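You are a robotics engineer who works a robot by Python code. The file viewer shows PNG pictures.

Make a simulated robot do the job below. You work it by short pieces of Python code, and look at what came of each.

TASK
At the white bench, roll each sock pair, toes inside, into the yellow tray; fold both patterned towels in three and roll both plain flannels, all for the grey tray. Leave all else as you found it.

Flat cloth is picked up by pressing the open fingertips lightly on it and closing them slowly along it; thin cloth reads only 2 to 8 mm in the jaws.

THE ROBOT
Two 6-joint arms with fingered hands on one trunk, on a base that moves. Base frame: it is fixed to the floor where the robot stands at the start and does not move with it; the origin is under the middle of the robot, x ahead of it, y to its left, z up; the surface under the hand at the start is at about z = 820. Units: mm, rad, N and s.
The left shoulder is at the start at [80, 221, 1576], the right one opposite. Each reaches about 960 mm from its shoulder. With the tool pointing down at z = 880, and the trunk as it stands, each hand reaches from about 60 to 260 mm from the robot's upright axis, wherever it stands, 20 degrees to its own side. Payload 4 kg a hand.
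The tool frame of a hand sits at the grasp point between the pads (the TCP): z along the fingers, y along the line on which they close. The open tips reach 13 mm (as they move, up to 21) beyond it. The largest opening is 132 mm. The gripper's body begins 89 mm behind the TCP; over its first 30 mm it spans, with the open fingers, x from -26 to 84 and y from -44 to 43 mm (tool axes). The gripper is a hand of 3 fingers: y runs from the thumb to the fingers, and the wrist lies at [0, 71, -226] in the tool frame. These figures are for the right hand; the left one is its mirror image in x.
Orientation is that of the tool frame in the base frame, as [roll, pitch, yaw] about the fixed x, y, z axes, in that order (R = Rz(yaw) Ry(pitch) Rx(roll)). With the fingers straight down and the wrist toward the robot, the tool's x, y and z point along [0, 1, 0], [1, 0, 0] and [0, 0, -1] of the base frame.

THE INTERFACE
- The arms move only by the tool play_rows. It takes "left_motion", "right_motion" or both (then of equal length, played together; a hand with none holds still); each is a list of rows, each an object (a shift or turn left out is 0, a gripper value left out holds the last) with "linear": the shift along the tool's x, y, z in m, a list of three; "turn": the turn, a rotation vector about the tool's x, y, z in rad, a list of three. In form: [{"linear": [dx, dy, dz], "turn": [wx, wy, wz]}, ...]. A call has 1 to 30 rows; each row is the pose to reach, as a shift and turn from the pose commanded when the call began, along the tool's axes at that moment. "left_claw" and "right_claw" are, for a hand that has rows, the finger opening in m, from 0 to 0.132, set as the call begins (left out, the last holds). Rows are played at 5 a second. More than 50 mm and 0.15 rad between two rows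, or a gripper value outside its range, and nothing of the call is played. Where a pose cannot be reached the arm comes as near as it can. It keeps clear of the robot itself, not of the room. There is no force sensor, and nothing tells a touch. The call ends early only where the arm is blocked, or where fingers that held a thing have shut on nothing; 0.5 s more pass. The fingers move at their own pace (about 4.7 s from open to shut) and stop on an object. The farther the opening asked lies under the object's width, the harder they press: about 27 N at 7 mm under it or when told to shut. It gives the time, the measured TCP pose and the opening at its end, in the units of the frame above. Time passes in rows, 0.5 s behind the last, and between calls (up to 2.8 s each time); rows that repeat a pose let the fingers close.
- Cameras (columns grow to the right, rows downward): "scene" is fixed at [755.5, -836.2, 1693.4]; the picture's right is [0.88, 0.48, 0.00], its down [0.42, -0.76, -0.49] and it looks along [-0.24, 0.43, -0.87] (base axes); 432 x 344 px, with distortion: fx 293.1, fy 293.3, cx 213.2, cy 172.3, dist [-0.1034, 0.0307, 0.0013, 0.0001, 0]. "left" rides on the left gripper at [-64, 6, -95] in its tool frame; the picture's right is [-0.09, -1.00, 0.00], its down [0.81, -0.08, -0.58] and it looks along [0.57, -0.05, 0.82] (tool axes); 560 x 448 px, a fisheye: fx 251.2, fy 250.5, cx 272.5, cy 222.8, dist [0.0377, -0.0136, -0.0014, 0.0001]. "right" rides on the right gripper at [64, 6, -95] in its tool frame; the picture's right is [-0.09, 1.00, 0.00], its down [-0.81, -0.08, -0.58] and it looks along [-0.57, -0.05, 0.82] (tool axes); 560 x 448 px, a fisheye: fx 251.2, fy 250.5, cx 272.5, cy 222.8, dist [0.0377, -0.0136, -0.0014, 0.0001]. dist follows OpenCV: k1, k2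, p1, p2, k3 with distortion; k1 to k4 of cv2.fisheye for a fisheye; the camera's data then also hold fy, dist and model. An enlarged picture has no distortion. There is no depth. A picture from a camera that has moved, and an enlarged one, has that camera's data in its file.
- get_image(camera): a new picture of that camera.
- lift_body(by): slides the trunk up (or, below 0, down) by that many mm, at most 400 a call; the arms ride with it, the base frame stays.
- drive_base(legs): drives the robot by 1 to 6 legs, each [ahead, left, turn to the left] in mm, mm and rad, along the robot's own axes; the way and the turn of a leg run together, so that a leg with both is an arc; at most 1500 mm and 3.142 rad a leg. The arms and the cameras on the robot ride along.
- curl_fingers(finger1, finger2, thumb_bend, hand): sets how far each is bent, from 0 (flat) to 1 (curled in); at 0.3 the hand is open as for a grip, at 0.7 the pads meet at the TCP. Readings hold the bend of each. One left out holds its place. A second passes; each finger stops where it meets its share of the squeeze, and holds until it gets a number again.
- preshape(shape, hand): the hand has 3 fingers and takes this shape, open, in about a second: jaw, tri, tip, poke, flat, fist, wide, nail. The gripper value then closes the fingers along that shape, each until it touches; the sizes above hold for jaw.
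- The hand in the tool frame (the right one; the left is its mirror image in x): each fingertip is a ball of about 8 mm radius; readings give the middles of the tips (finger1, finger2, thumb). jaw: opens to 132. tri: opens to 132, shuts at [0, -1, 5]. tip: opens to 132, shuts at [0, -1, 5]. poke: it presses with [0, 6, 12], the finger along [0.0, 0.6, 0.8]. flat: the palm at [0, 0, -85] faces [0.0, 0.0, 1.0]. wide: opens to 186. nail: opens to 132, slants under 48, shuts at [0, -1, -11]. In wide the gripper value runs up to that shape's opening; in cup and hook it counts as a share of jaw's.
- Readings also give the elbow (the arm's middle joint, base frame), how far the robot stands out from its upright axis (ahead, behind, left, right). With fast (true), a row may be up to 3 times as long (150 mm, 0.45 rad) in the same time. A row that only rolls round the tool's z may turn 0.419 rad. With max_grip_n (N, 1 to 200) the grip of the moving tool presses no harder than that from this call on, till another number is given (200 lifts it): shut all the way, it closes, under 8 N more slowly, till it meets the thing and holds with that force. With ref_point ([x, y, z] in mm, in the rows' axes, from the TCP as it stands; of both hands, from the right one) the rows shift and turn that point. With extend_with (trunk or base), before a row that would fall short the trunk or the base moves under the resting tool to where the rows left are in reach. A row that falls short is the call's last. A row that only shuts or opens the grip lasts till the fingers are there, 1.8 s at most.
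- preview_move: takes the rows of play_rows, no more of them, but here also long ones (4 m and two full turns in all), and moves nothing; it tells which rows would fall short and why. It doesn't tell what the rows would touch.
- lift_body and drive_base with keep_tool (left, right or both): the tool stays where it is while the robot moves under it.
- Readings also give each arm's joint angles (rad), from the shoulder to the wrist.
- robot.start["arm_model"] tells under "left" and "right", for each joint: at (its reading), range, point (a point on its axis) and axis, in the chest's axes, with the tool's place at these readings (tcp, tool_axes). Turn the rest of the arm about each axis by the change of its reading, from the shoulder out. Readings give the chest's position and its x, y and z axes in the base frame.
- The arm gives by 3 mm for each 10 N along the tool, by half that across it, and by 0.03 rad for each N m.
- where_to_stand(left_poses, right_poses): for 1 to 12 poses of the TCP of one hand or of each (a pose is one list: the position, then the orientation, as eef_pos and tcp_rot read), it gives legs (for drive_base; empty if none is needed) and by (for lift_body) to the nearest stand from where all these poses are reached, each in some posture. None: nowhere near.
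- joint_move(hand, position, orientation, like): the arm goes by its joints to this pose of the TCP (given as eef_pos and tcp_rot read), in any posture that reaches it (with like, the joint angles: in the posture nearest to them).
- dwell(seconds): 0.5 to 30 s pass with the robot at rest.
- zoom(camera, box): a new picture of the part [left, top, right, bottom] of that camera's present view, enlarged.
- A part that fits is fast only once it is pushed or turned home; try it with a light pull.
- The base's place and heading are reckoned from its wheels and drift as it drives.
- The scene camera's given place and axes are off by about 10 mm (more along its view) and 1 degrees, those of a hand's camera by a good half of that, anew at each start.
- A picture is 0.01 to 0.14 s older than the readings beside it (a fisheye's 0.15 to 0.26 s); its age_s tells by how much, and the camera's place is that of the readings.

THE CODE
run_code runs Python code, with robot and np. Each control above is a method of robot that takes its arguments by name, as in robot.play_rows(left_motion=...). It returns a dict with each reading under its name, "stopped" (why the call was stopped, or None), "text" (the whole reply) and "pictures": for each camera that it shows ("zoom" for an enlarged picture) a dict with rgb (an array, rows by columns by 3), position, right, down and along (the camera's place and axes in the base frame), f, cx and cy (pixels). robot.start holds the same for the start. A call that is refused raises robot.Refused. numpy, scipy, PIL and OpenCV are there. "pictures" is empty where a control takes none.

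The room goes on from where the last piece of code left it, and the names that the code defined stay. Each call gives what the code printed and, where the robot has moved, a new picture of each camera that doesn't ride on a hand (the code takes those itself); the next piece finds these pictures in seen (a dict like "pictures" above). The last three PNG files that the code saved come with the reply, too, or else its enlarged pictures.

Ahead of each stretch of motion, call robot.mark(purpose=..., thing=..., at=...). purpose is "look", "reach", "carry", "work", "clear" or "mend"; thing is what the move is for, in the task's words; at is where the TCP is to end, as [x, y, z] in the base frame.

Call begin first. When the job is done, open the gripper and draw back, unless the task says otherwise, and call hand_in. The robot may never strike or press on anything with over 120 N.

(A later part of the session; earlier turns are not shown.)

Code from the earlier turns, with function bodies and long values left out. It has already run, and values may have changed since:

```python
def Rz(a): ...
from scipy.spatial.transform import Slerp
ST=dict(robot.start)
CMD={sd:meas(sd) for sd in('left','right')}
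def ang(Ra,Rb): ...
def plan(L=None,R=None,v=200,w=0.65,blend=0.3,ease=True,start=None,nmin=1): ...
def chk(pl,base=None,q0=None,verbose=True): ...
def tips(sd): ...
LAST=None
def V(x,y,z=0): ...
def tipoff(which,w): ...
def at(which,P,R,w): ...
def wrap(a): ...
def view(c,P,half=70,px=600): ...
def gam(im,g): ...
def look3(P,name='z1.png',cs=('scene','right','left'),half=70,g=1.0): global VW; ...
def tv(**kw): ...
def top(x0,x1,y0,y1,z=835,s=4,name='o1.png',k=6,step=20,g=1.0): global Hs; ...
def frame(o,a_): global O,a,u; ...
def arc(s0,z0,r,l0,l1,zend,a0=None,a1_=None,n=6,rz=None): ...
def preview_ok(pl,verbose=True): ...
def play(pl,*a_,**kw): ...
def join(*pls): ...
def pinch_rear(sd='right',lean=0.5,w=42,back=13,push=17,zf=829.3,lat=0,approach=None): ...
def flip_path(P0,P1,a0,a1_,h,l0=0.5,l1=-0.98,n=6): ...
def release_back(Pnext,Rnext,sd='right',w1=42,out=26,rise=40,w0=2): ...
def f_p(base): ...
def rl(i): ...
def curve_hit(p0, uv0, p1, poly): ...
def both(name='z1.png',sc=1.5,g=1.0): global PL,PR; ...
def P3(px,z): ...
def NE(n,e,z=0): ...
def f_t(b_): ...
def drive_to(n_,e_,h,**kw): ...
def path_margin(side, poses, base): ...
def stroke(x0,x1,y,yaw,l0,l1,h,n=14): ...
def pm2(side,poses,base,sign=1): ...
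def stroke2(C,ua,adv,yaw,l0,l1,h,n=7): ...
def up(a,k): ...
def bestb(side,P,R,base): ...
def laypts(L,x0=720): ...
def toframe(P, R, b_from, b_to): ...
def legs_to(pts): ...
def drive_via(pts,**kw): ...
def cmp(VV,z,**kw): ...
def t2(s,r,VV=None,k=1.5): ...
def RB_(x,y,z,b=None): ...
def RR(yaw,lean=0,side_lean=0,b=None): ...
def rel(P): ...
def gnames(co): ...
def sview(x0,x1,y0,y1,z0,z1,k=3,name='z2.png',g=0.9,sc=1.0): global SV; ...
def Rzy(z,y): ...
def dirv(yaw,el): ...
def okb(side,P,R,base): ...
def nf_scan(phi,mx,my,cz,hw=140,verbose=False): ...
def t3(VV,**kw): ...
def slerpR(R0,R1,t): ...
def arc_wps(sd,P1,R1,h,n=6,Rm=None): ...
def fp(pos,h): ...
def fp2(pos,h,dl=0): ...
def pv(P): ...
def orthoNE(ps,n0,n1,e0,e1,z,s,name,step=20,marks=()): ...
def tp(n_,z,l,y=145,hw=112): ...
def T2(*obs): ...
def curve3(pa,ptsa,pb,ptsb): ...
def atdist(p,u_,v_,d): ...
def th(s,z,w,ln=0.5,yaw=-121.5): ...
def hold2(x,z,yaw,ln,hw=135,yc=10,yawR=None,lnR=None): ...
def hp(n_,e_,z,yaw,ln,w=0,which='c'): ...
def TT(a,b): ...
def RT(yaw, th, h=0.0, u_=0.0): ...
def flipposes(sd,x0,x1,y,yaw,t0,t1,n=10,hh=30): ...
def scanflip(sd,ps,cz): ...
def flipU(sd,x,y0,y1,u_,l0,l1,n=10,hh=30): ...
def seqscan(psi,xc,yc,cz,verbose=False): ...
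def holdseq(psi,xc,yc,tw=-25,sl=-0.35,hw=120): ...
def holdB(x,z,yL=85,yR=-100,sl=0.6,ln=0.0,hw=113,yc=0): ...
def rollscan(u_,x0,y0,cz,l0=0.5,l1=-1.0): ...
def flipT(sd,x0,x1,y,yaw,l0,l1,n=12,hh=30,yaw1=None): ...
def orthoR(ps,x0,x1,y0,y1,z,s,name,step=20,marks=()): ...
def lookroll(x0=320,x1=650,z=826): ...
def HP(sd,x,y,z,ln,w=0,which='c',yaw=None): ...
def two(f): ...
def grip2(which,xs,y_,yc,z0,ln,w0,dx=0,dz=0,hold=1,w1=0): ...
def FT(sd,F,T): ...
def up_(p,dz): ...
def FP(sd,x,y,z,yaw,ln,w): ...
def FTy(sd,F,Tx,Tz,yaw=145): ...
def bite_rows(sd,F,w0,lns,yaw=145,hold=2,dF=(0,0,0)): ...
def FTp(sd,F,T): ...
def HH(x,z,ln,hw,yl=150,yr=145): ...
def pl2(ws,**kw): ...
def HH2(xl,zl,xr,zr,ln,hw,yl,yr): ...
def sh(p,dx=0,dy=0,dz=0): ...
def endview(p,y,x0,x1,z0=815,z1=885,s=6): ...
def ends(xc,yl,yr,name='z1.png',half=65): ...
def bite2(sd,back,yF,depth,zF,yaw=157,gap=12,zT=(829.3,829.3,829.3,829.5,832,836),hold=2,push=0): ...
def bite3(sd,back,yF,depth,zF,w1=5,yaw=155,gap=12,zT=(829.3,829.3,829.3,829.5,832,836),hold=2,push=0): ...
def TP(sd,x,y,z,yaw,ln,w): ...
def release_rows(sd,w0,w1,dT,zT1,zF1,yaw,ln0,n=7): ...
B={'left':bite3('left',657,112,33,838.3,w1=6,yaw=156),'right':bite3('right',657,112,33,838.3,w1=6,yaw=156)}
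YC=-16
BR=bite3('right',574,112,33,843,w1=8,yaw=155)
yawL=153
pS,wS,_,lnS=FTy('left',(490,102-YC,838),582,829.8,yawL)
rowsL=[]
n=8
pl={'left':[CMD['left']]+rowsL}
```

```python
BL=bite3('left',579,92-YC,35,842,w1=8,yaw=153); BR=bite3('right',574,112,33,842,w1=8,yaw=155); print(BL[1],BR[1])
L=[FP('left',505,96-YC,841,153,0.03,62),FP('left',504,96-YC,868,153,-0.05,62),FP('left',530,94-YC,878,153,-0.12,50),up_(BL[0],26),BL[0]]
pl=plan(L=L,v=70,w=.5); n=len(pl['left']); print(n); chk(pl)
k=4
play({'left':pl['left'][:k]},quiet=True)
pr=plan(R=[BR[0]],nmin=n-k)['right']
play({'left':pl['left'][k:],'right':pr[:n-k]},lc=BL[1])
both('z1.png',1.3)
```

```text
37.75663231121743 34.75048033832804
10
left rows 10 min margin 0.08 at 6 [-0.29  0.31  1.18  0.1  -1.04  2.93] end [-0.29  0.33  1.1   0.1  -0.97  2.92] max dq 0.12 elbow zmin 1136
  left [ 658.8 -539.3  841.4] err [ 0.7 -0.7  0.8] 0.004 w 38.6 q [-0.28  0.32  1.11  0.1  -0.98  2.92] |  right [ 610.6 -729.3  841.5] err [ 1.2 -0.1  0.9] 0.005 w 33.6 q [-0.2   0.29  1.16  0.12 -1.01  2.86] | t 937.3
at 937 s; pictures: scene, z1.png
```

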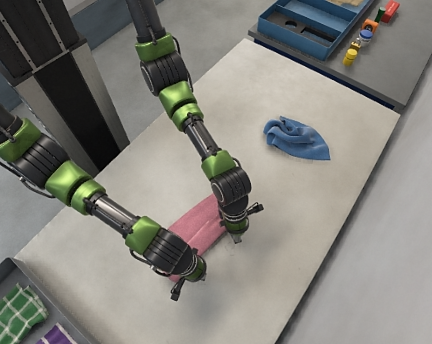

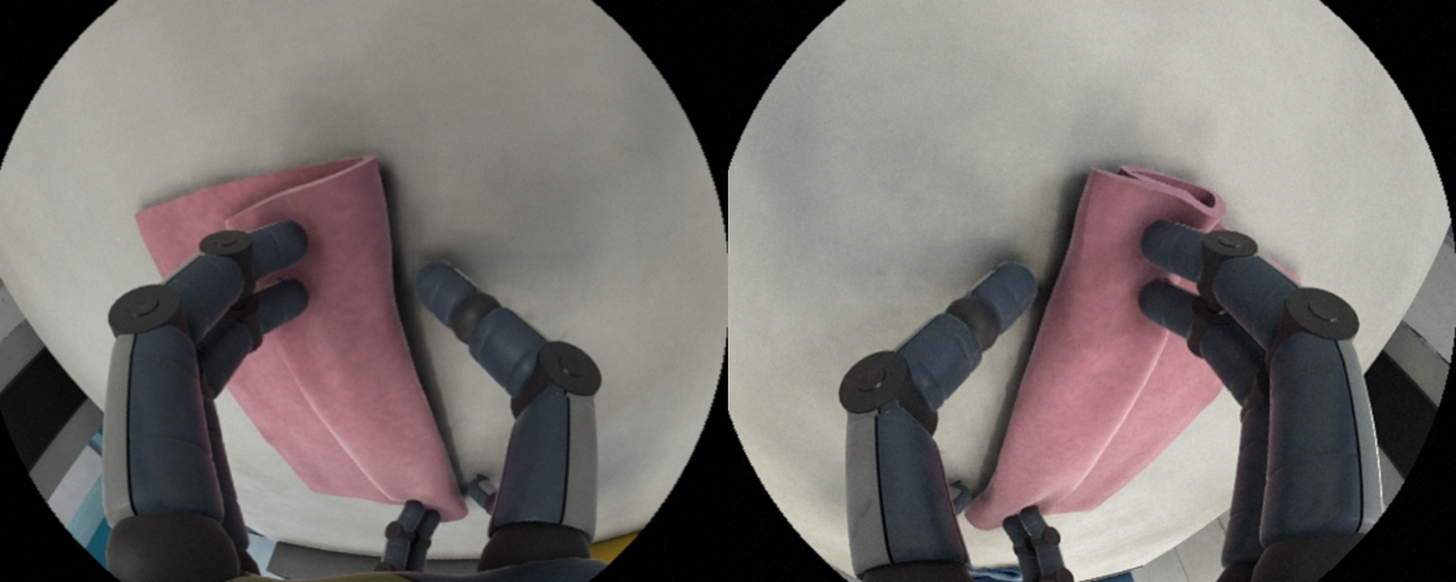

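```python
robot.mark(purpose='work',thing='pink flannel',at=[float(v) for v in RB_(470,YC,850)])
n=max(len(BL[2]),len(BR[2]))
rows={'left':BL[2]+[BL[2][-1]]*(n-len(BL[2])),'right':BR[2]+[BR[2][-1]]*(n-len(BR[2]))}; chk(rows)
play(rows,lc=8,rc=8)
for sd in B: P,R_=CMD[sd]; print(rel(P+R_@V(0,0,5)).round(1))
lookroll(400,660,830); both('z3.png',1.3)
```

```text
left rows 8 min margin 0.07 at 3 [-0.29  0.38  1.02  0.07 -1.05  2.94] end [-0.28  0.29  1.16  0.1  -1.01  2.92] max dq 0.10 elbow zmin 1158
right rows 8 min margin 0.12 at 2 [-0.21  0.35  1.06  0.08 -1.09  2.89] end [-0.19  0.25  1.22  0.12 -1.03  2.86] max dq 0.12 elbow zmin 1153
  left [ 647.9 -531.   844.9] err [ 0.8 -1.8  1. ] 0.003 w 12.5 q [-0.28  0.28  1.18  0.1  -1.02  2.92] |  right [ 598.1 -730.8  844.8] err [1.3 1.  0.9] 0.007 w 10.8 q [-0.2   0.24  1.24  0.12 -1.03  2.86] | t 939.6
[554.4  86.7 839.1]
[ 551.5 -123.1  839.1]
(697, 688, 3)
at 940 s; pictures: scene, z1.png, z2.png, z3.png
```

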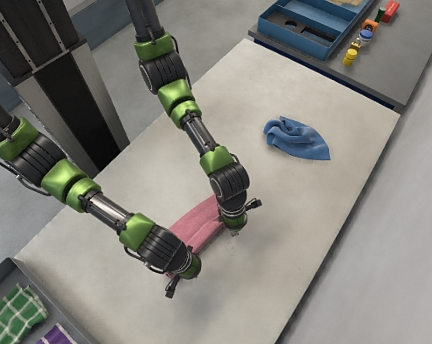

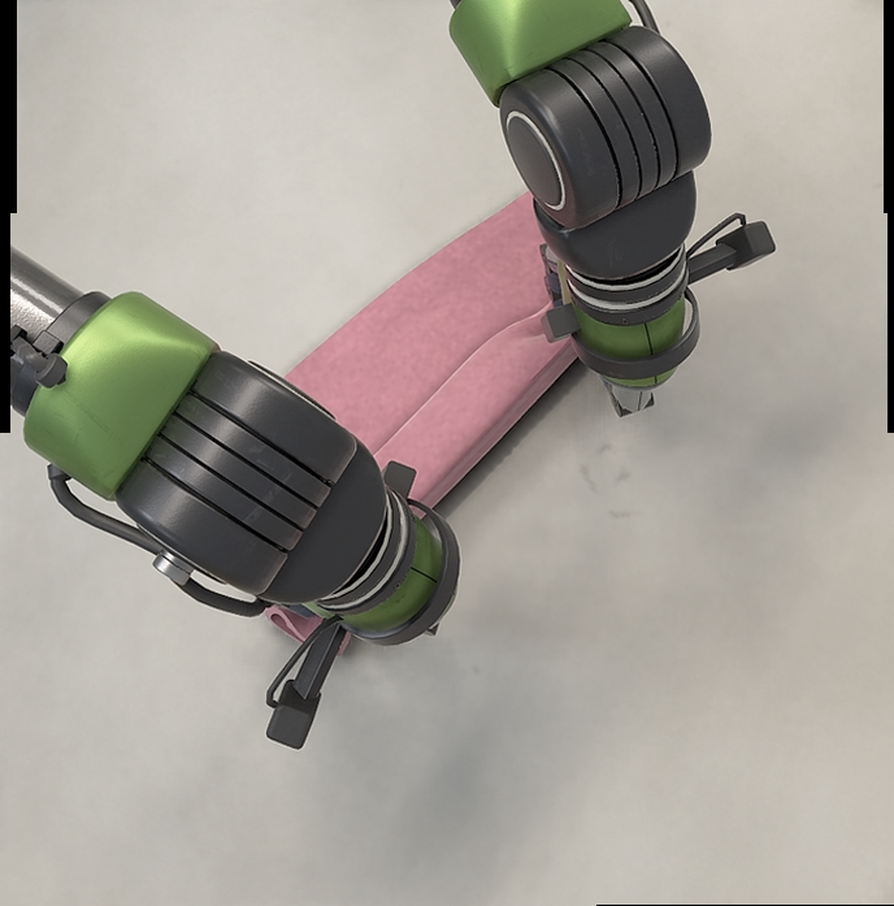

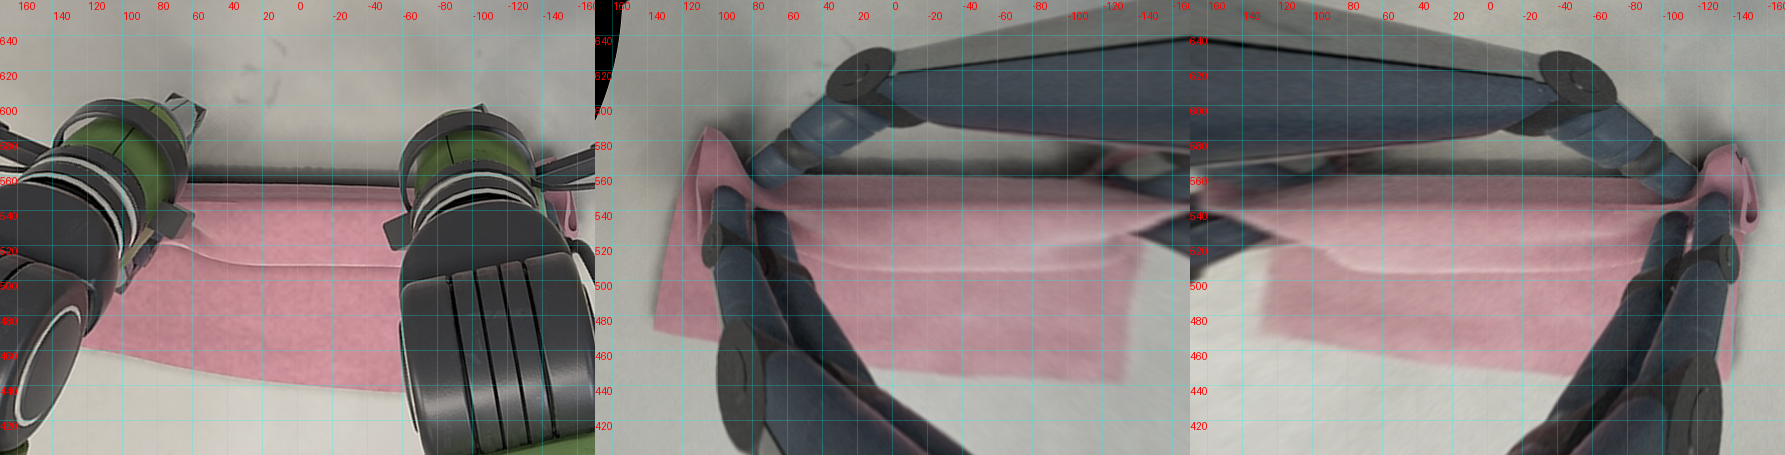

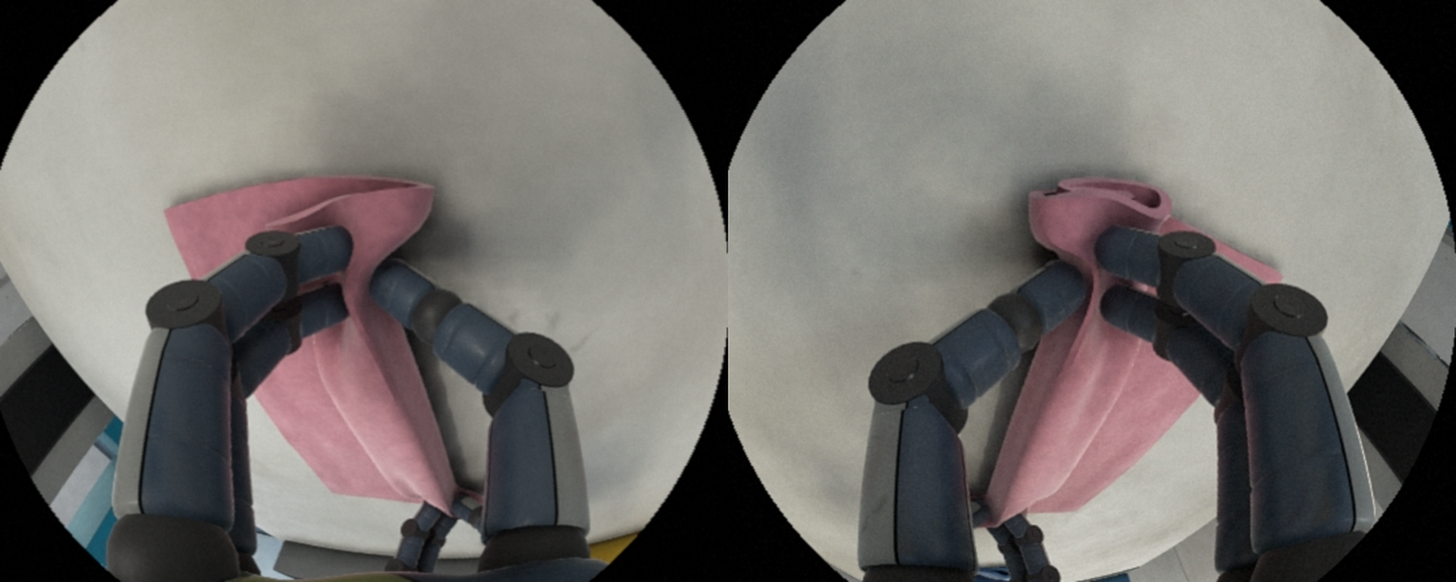

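```python
YC=-18.2; hw=104.9
ws=[HH2(551,853,548,853,.15,hw,154,155),HH2(527,868,524,868,.5,hw,155,156),HH2(498,864,494,864,.78,hw,156,156),HH2(468,851,462,851,.9,hw,155,155)]
pl=pl2(ws,v=55,w=.45); chk(pl); play(pl)
lookroll(380,640,830); ends(485,120,-150,'z3.png')
```

```text
left rows 18 min margin 0.09 at 0 [-0.28  0.27  1.18  0.1  -1.    2.91] end [-0.23 -0.35  1.4   2.76 -0.58  0.33] max dq 0.70 elbow zmin 1130
right rows 18 min margin 0.15 at 0 [-0.19  0.23  1.24  0.13 -1.02  2.85] end [ 0.01 -0.38  1.42  2.41 -0.7   0.62] max dq 0.42 elbow zmin 1130
  left [ 558.9 -507.1  854.9] err [-0.1 -0.7  0.8] 0.003 w 8.4 q [-0.23 -0.35  1.41  2.76 -0.58  0.33] |  right [ 504.9 -712.7  853.9] err [ 0.4 -0.2 -0.2] 0.007 w 4.8 q [-0.01 -0.37  1.41  2.44 -0.7   0.59] | t 944.0
(684, 686, 3)
at 944 s; pictures: scene, z1.png, z2.png, z3.png
```

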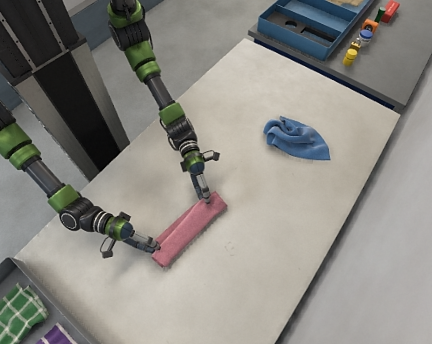

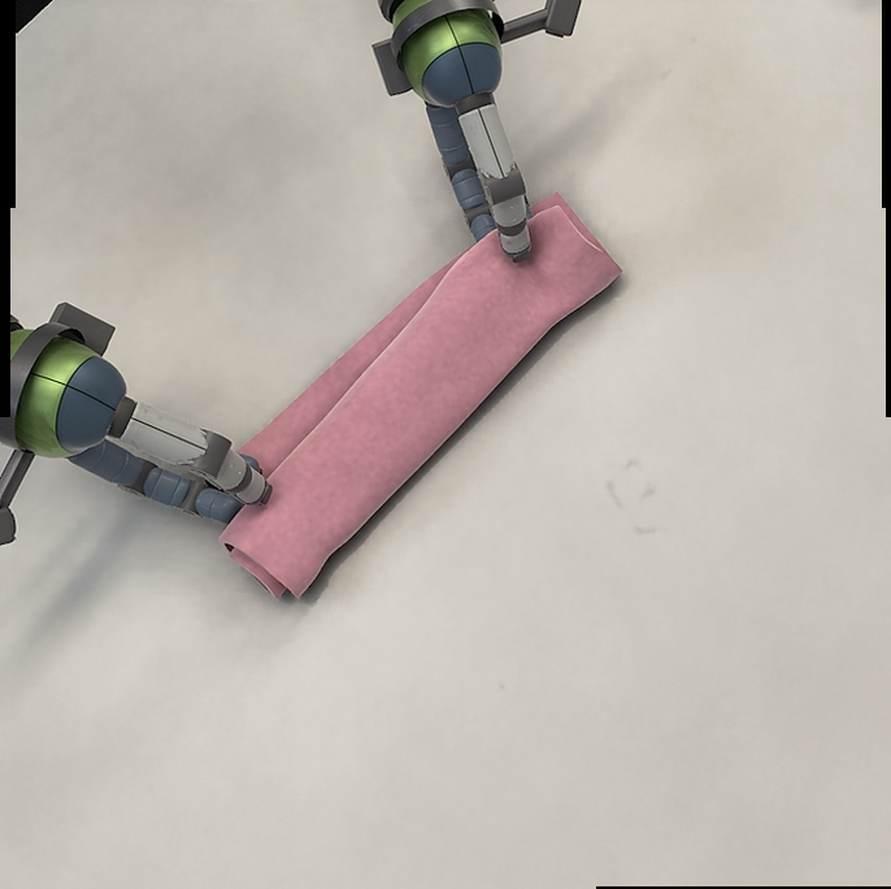

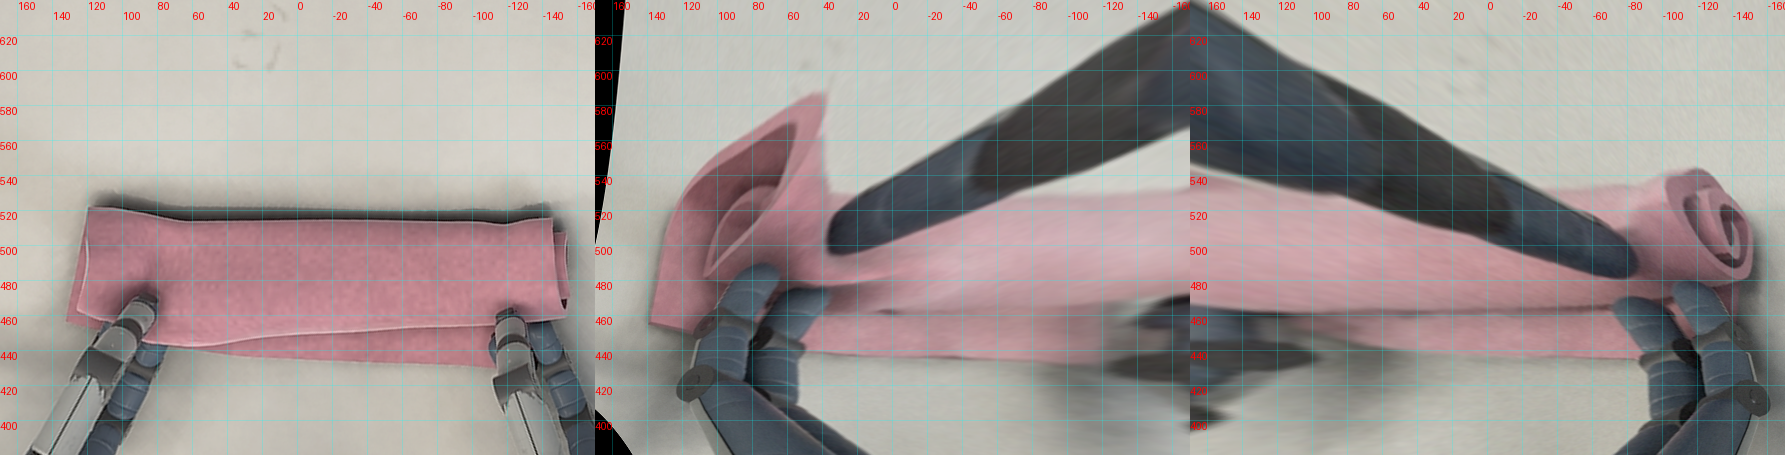

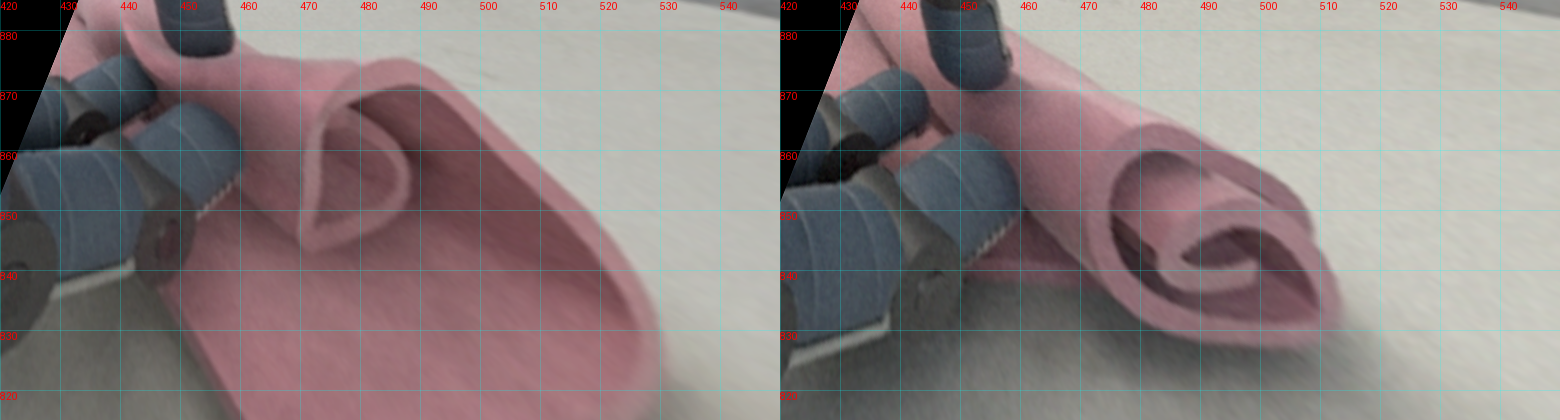

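```python
def rollz(p,sd,a_):
    # turn about the tool's z through the tip centre so that the outer finger goes down
    P,R_=p; c=P+R_@V(0,0,5); s_=1 if sd=='left' else -1
    out=RB_(0,s_,0)-RB_(0,0,0); xo=np.sign(R_[:,0]@out)
    best=None
    for sg in(1,-1):
        R2=R_@Rz(sg*a_)
        if best is None or (R2[:,0]*xo)[2]<best[0]: best=((R2[:,0]*xo)[2],R2)
    return (c-best[1]@V(0,0,5),best[1])
e1=HH2(448,852,454,851,.9,hw,155,155)
pl=plan(L=[rollz(e1[0],'left',0.4)],R=[rollz(e1[1],'right',0.15)],v=40,w=.4); chk(pl); print(preview_ok(pl))
P,R_=pl['left'][-1]; print(rel(P+R_@V(12,10,5)),rel(P+R_@V(-12,10,5)),rel(P+R_@V(-64,6,-95)),rel(P+R_@V(0,71,-226)))
```

```text
left rows 8 min margin -0.75 at 7 [-0.42 -0.4   1.45  3.61 -0.55 -0.09] end [-0.42 -0.4   1.45  3.61 -0.55 -0.09] max dq 0.17 elbow zmin 1141
right rows 8 min margin 0.23 at 7 [-0.05 -0.4   1.43  2.63 -0.62  0.55] end [-0.05 -0.4   1.43  2.63 -0.62  0.55] max dq 0.04 elbow zmin 1144
left hand would fall short: row 3, 4, 5, 6, 7, 8 (row 3: joint 4 at its end (1 is at the shoulder); short by 3.0 mm and 0.052 rad; another posture of the arm reaches the last pose; with extend_with the robot looks for a place from which the rows are in reach)
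left fingertips at the last pose, as now bent (base frame): [[540.0, -494.0, 841.0], [531.0, -515.0, 848.0], [551.0, -505.0, 862.0]]
right fingertips at the last pose, as now bent (base frame): [[496.0, -722.0, 839.0], [494.0, -698.0, 844.0], [507.0, -711.0, 859.0]]
False
[439.12681884  74.34553597 848.44558378] [443.20371329  96.83512957 841.12457898] [383.77735039 179.11127496 890.30936619] [235.47833985 155.29351004 944.36598047]
at 944 s; pictures: scene
```

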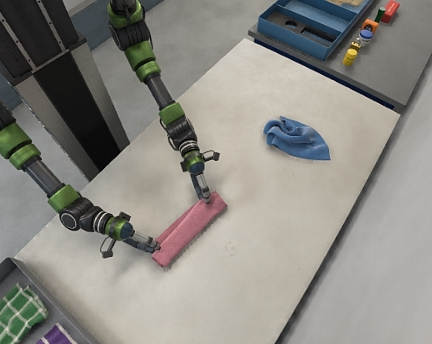

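```python
for ln in (.7,.9,1.0):
  for yl in (140,147,153):
    for a_ in (0,0.2,0.4):
        e1=HH2(448,852,454,851,ln,hw,yl,155); p=rollz(e1[0],'left',a_) if a_ else e1[0]
        pl=plan(L=[p],v=40,w=.4); r_=chk(pl,verbose=False)['left']
        P,R_=p; xo=rel(P+R_@V(-1,0,0))-rel(P)
        print(ln,yl,a_,'m %.2f'%r_[0],'finger line',xo.round(2))
```

```text
0.7 140 0 m 0.15 finger line [0.64 0.77 0.  ]
0.7 140 0.2 m 0.14 finger line [ 0.51  0.85 -0.13]
0.7 140 0.4 m 0.11 finger line [ 0.36  0.9  -0.25]
0.7 147 0 m 0.14 finger line [0.54 0.84 0.  ]
0.7 147 0.2 m 0.12 finger line [ 0.41  0.9  -0.13]
0.7 147 0.4 m -0.06 finger line [ 0.25  0.93 -0.25]
0.7 153 0 m 0.12 finger line [0.45 0.89 0.  ]
0.7 153 0.2 m -0.16 finger line [ 0.31  0.94 -0.13]
0.7 153 0.4 m -1.09 finger line [ 0.15  0.96 -0.25]
0.9 140 0 m 0.15 finger line [0.64 0.77 0.  ]
0.9 140 0.2 m 0.14 finger line [ 0.54  0.83 -0.16]
0.9 140 0.4 m 0.11 finger line [ 0.41  0.86 -0.31]
0.9 147 0 m 0.14 finger line [0.54 0.84 0.  ]
0.9 147 0.2 m 0.11 finger line [ 0.43  0.89 -0.16]
0.9 147 0.4 m -0.11 finger line [ 0.3   0.9  -0.31]
0.9 153 0 m 0.11 finger line [0.45 0.89 0.  ]
0.9 153 0.2 m -0.19 finger line [ 0.33  0.93 -0.16]
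0.9 153 0.4 m -0.60 finger line [ 0.2   0.93 -0.31]
1.0 140 0 m 0.14 finger line [0.64 0.77 0.  ]
1.0 140 0.2 m 0.13 finger line [ 0.55  0.82 -0.17]
1.0 140 0.4 m 0.11 finger line [ 0.43  0.84 -0.33]
1.0 147 0 m 0.13 finger line [0.54 0.84 0.  ]
1.0 147 0.2 m 0.11 finger line [ 0.44  0.88 -0.17]
1.0 147 0.4 m -0.12 finger line [ 0.33  0.89 -0.33]
1.0 153 0 m 0.10 finger line [0.45 0.89 0.  ]
1.0 153 0.2 m -0.20 finger line [ 0.35  0.92 -0.17]
1.0 153 0.4 m -0.52 finger line [ 0.23  0.92 -0.33]
at 944 s; pictures: none, as the robot has not moved
```

```python
e1=HH2(447,852,454,851,.9,hw,141,151)
pl=plan(L=[rollz(e1[0],'left',0.4)],R=[rollz(e1[1],'right',0.25)],v=40,w=.35); chk(pl); play(pl)
lookroll(360,620,835); ends(475,112,-150,'z3.png')
```

```text
left rows 7 min margin 0.11 at 0 [-0.23 -0.35  1.4   2.75 -0.58  0.35] end [-0.11 -0.38  1.44  2.54 -0.58  0.82] max dq 0.11 elbow zmin 1141
right rows 7 min margin 0.33 at 6 [-0.   -0.39  1.43  2.53 -0.63  0.71] end [-0.   -0.39  1.43  2.53 -0.63  0.71] max dq 0.03 elbow zmin 1144
  left [ 539.5 -501.3  855.9] err [ 0.2 -0.4  0.8] 0.004 w 7.0 q [-0.1  -0.39  1.45  2.53 -0.58  0.84] |  right [ 497.  -711.5  853.8] err [ 0.1 -0.6 -0.3] 0.006 w 7.9 q [-0.01 -0.39  1.43  2.56 -0.64  0.69] | t 946.2
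(675, 680, 3)
at 946 s; pictures: scene, z1.png, z2.png, z3.png
```

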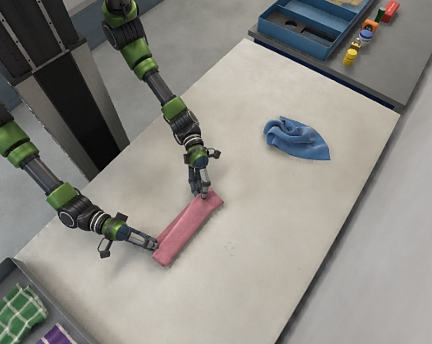

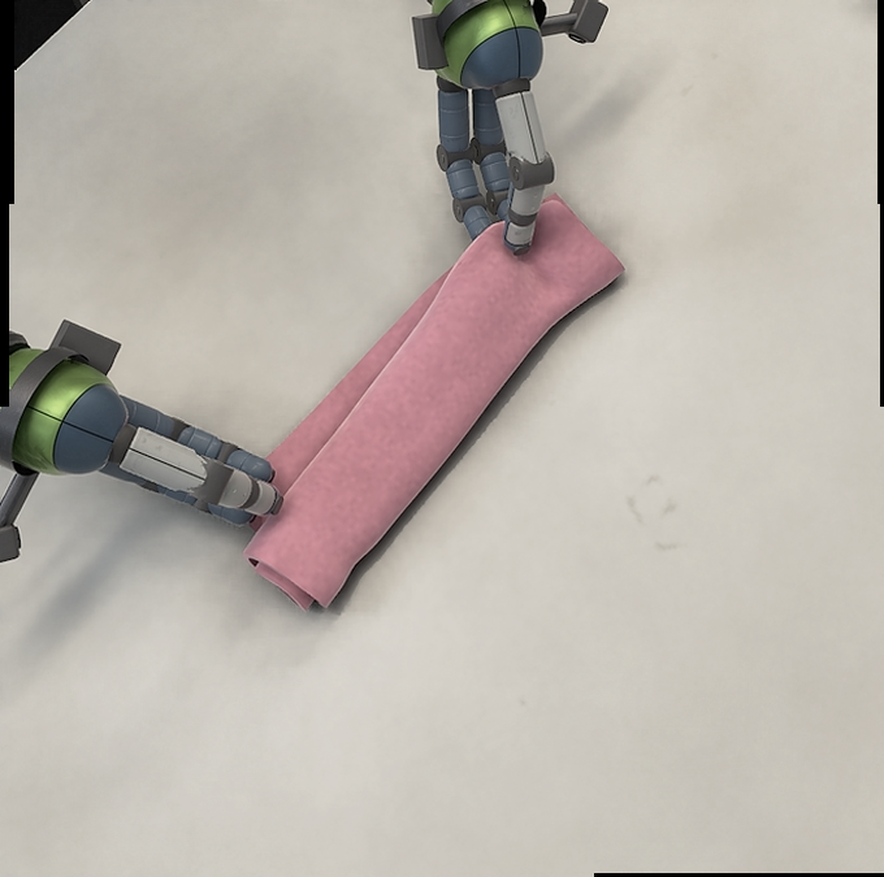

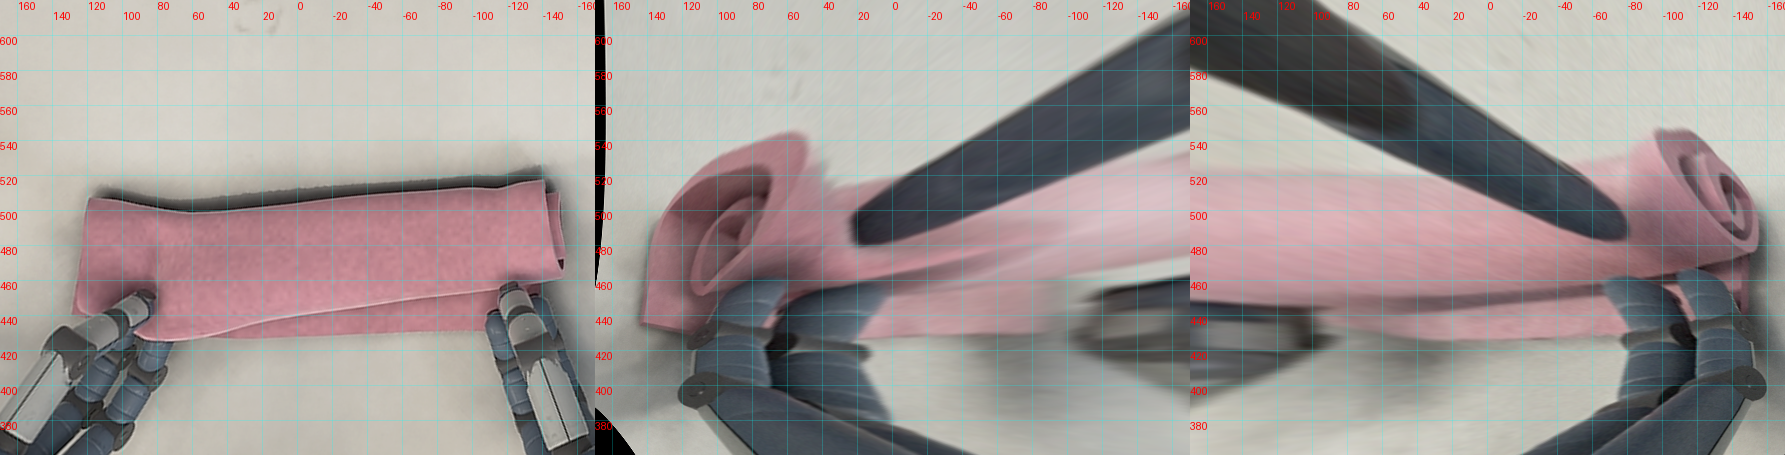

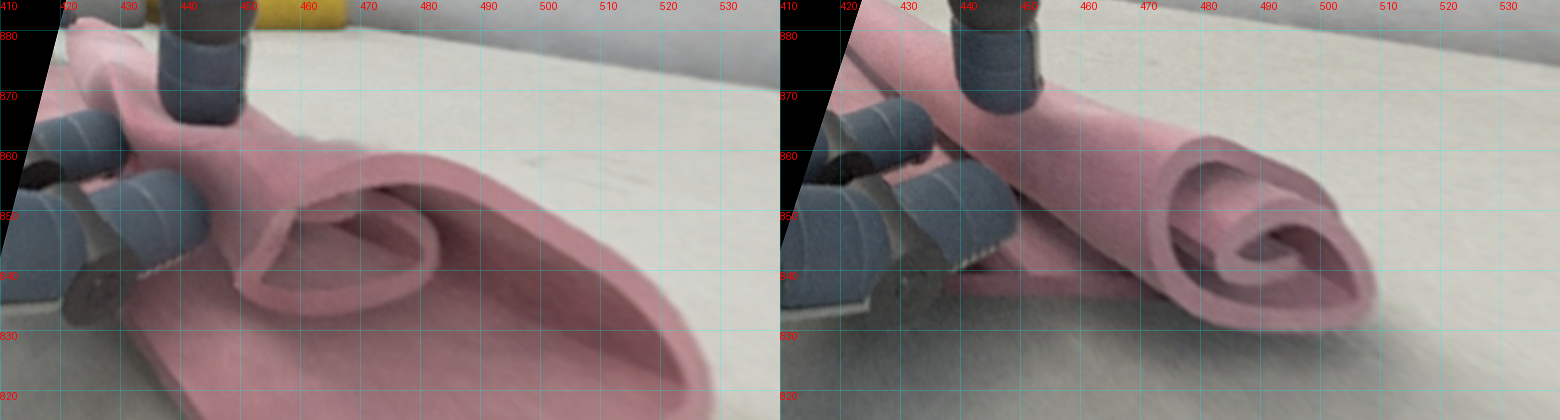

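```python
e2=HH2(466,852,456,851,.9,hw,141,151)
pl=plan(L=[rollz(e2[0],'left',0.4)],R=[rollz(e2[1],'right',0.25)],v=35,w=.35); play(pl)
ends(480,112,-150,'z1.png')
def rel2(sd,w0,w1,dT,zT1,zF1,yaw,n=8,dy=0):
    s_=1 if sd=='left' else -1
    P,R0=CMD[sd]; T0=P+R0@tipoff('t',w0); t0=rel(T0); T1=RB_(t0[0]+dT,t0[1]+s_*dy,zT1)
    R1=RR(s_*yaw,np.arcsin((zT1-zF1)/(w1+16.5))); sl=Slerp([0,1],Rotation.from_matrix([R0,R1])); rows=[]; g=0
    for i in range(1,n+1):
        f=i/n; w=w0+(w1-w0)*f; T=T0+(T1-T0)*f; g0=g; g=min(1,max(g,f))
        def low(g_):
            p=at('t',T,sl(g_).as_matrix(),w); return min((p[0]+p[1]@(tipoff('f',w)+V(x_,0,0)))[2] for x_ in(-12,12)),p
        while low(g)[0]<zF1 and g<1 and ang(sl(g0).as_matrix(),sl(min(1,g+.01)).as_matrix())<0.14: g=min(1,g+.01)
        z_,p=low(g)
        if z_<zF1: p=(p[0]+V(0,0,zF1-z_),p[1])
        rows.append(p); print(sd,i,round(w),round(g,2),round(z_,1),end=' | ')
    print(); return rows
from scipy.spatial.transform import Rotation
rr={'left':[CMD['left']]+rel2('left',8,48,0,852,839,148),'right':[CMD['right']]+rel2('right',8,48,8,853,839,151)}
chk(rr); print(preview_ok(rr))
```

```text
left [ 557.9 -505.4  855.5] err [ 0.1 -0.2  0.4] 0.004 w 6.7 q [-0.09 -0.34  1.42  2.5  -0.57  0.87] |  right [ 499.1 -711.5  853.7] err [ 0.2 -0.1 -0.4] 0.004 w 7.9 q [-0.02 -0.39  1.43  2.56 -0.64  0.69] | t 947.7
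left 1 13 0.19 837.6 | left 2 18 0.37 836.8 | left 3 23 0.56 837.2 | left 4 28 0.74 838.9 | left 5 33 0.84 839.3 | left 6 38 0.91 839.2 | left 7 43 0.97 839.2 | left 8 48 1 838.5 | 
right 1 13 0.19 837.5 | right 2 18 0.37 836.6 | right 3 23 0.56 837.1 | right 4 28 0.75 839.0 | right 5 33 0.84 839.1 | right 6 38 0.91 839.1 | right 7 43 0.97 839.1 | right 8 48 1 838.5 | 
left rows 9 min margin 0.35 at 0 [-0.1  -0.34  1.41  2.51 -0.57  0.85] end [-0.22 -0.26  1.72  0.46 -0.63  2.55] max dq 0.52 elbow zmin 1135
right rows 9 min margin 0.33 at 0 [-0.   -0.39  1.43  2.53 -0.63  0.71] end [-0.08 -0.3   1.74  0.57 -0.65  2.4 ] max dq 0.49 elbow zmin 1137
True
at 948 s; pictures: scene, z1.png
```

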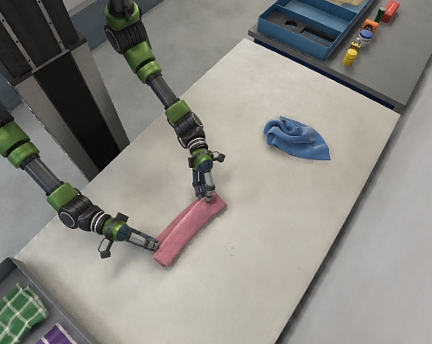

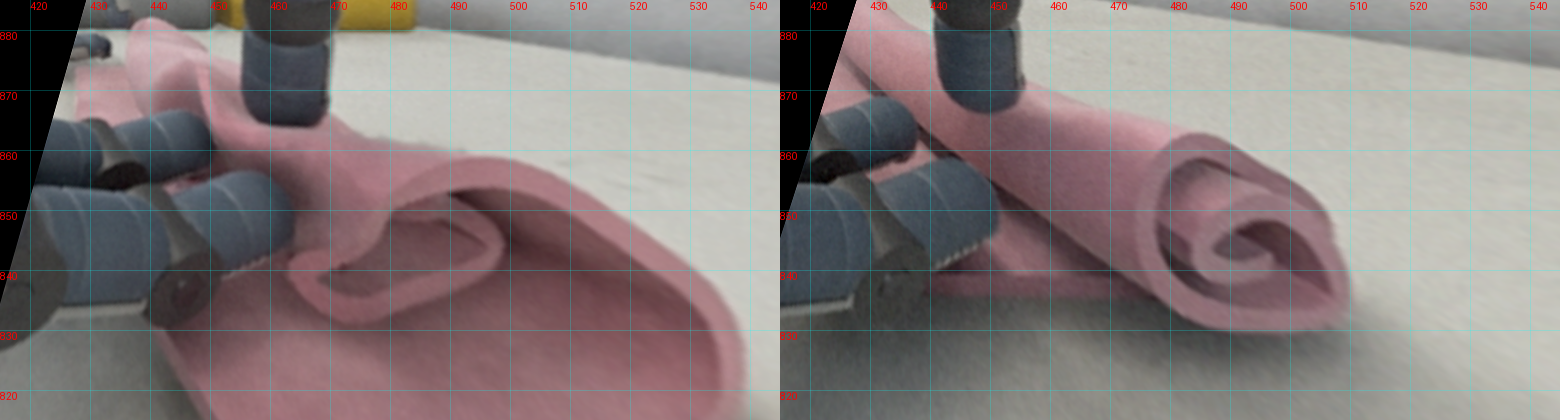

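```python
robot.mark(purpose='clear',thing='pink flannel',at=[float(v) for v in RB_(440,YC,850)])
play(rr,lc=48,rc=48)
lookroll(360,620,832); both('z3.png',1.3)
for sd in ('left','right'): print([rel(t).round(1) for t in tips(sd)])
```

```text
left [ 545.8 -488.4  850.3] err [ 0.7 -0.9 -0. ] 0.008 w 48.0 q [-0.22 -0.27  1.72  0.44 -0.62  2.57] |  right [ 487.6 -722.8  850.5] err [ 0.9 -0.7 -0.3] 0.008 w 48.2 q [-0.09 -0.31  1.75  0.58 -0.64  2.39] | t 950.7
(675, 680, 3)
[array([426.8, 129.4, 839.1]), array([414.9, 108.4, 838.2]), array([475.7,  85. , 853.2])]
[array([ 424. , -163.8,  838.5]), array([ 412. , -143.2,  837.7]), array([ 473.1, -123.2,  854.8])]
at 951 s; pictures: scene, z1.png, z2.png, z3.png
```

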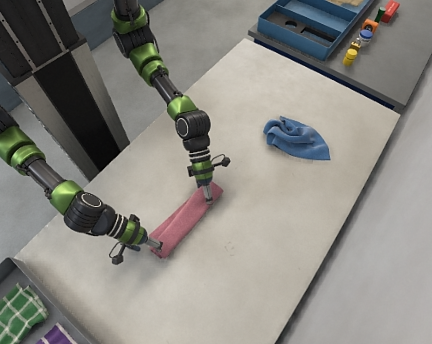

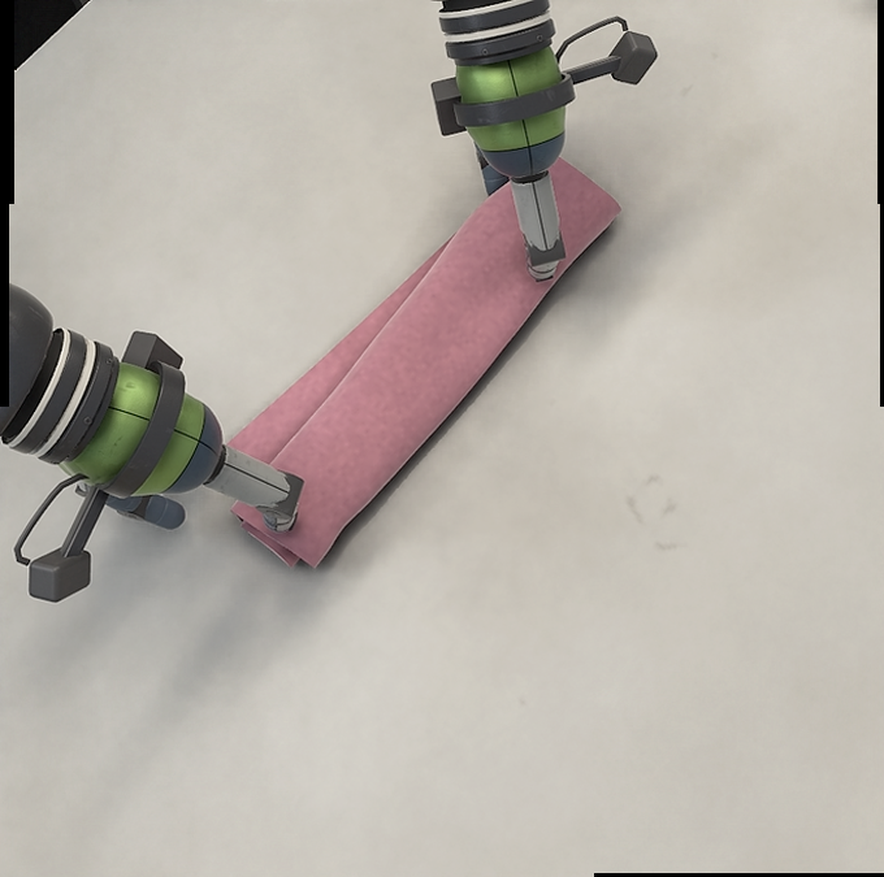

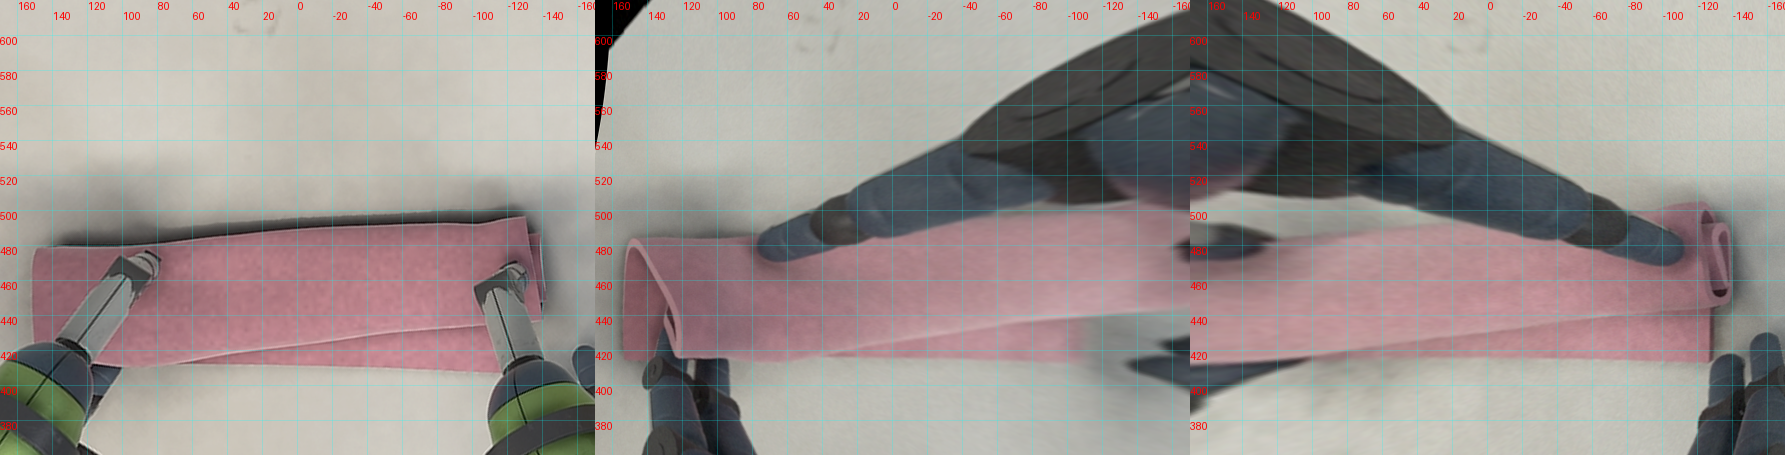

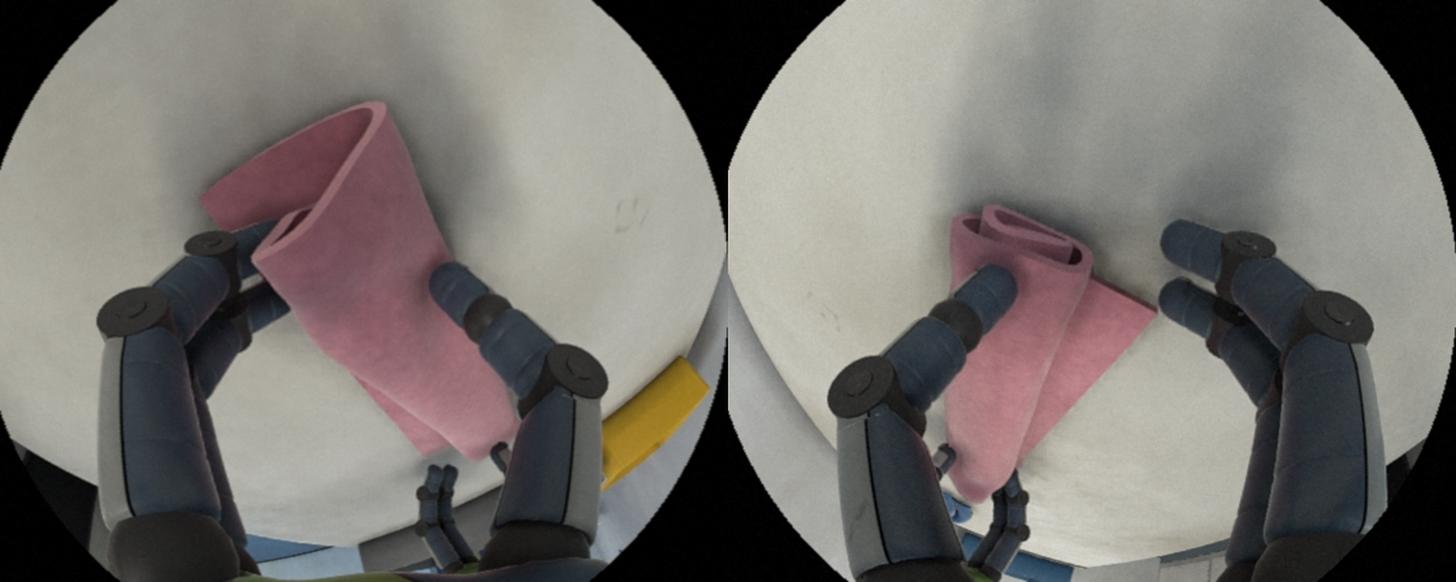

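```python
YC=0
L=[TP('left',468,88,846,148,0.12,54),FP('left',396,132,838,148,0.2,60),FP('left',392,130,870,145,0.15,60),FP('left',420,115,905,140,0.0,60)]
R=[FP('right',414,152,845,151,0.3,54),FP('right',412,146,858,150,0.25,60),FP('right',420,130,880,146,0.15,60),FP('right',435,110,905,140,0.0,60)]
pl=plan(L=L,R=R,v=80,w=.5); chk(pl); play(pl,lc=60,rc=60)
lookroll(340,600,832); ends(455,145,-130,'z3.png')
```

```text
left rows 9 min margin 0.34 at 8 [-0.28 -0.15  1.85  0.31 -1.06  2.66] end [-0.28 -0.15  1.85  0.31 -1.06  2.66] max dq 0.10 elbow zmin 1130
right rows 9 min margin 0.37 at 8 [-0.26 -0.12  1.81  0.32 -1.07  2.64] end [-0.26 -0.12  1.81  0.32 -1.07  2.64] max dq 0.11 elbow zmin 1130
  left [ 545.6 -501.5  910.6] err [ 1.1 -0.8  0.6] 0.003 w 59.5 q [-0.27 -0.16  1.86  0.31 -1.07  2.66] |  right [ 519.1 -675.9  909.6] err [ 0.1 -0.3 -0.4] 0.006 w 59.5 q [-0.26 -0.12  1.82  0.32 -1.06  2.64] | t 953.1
(670, 674, 3)
at 953 s; pictures: scene, z1.png, z2.png, z3.png
```

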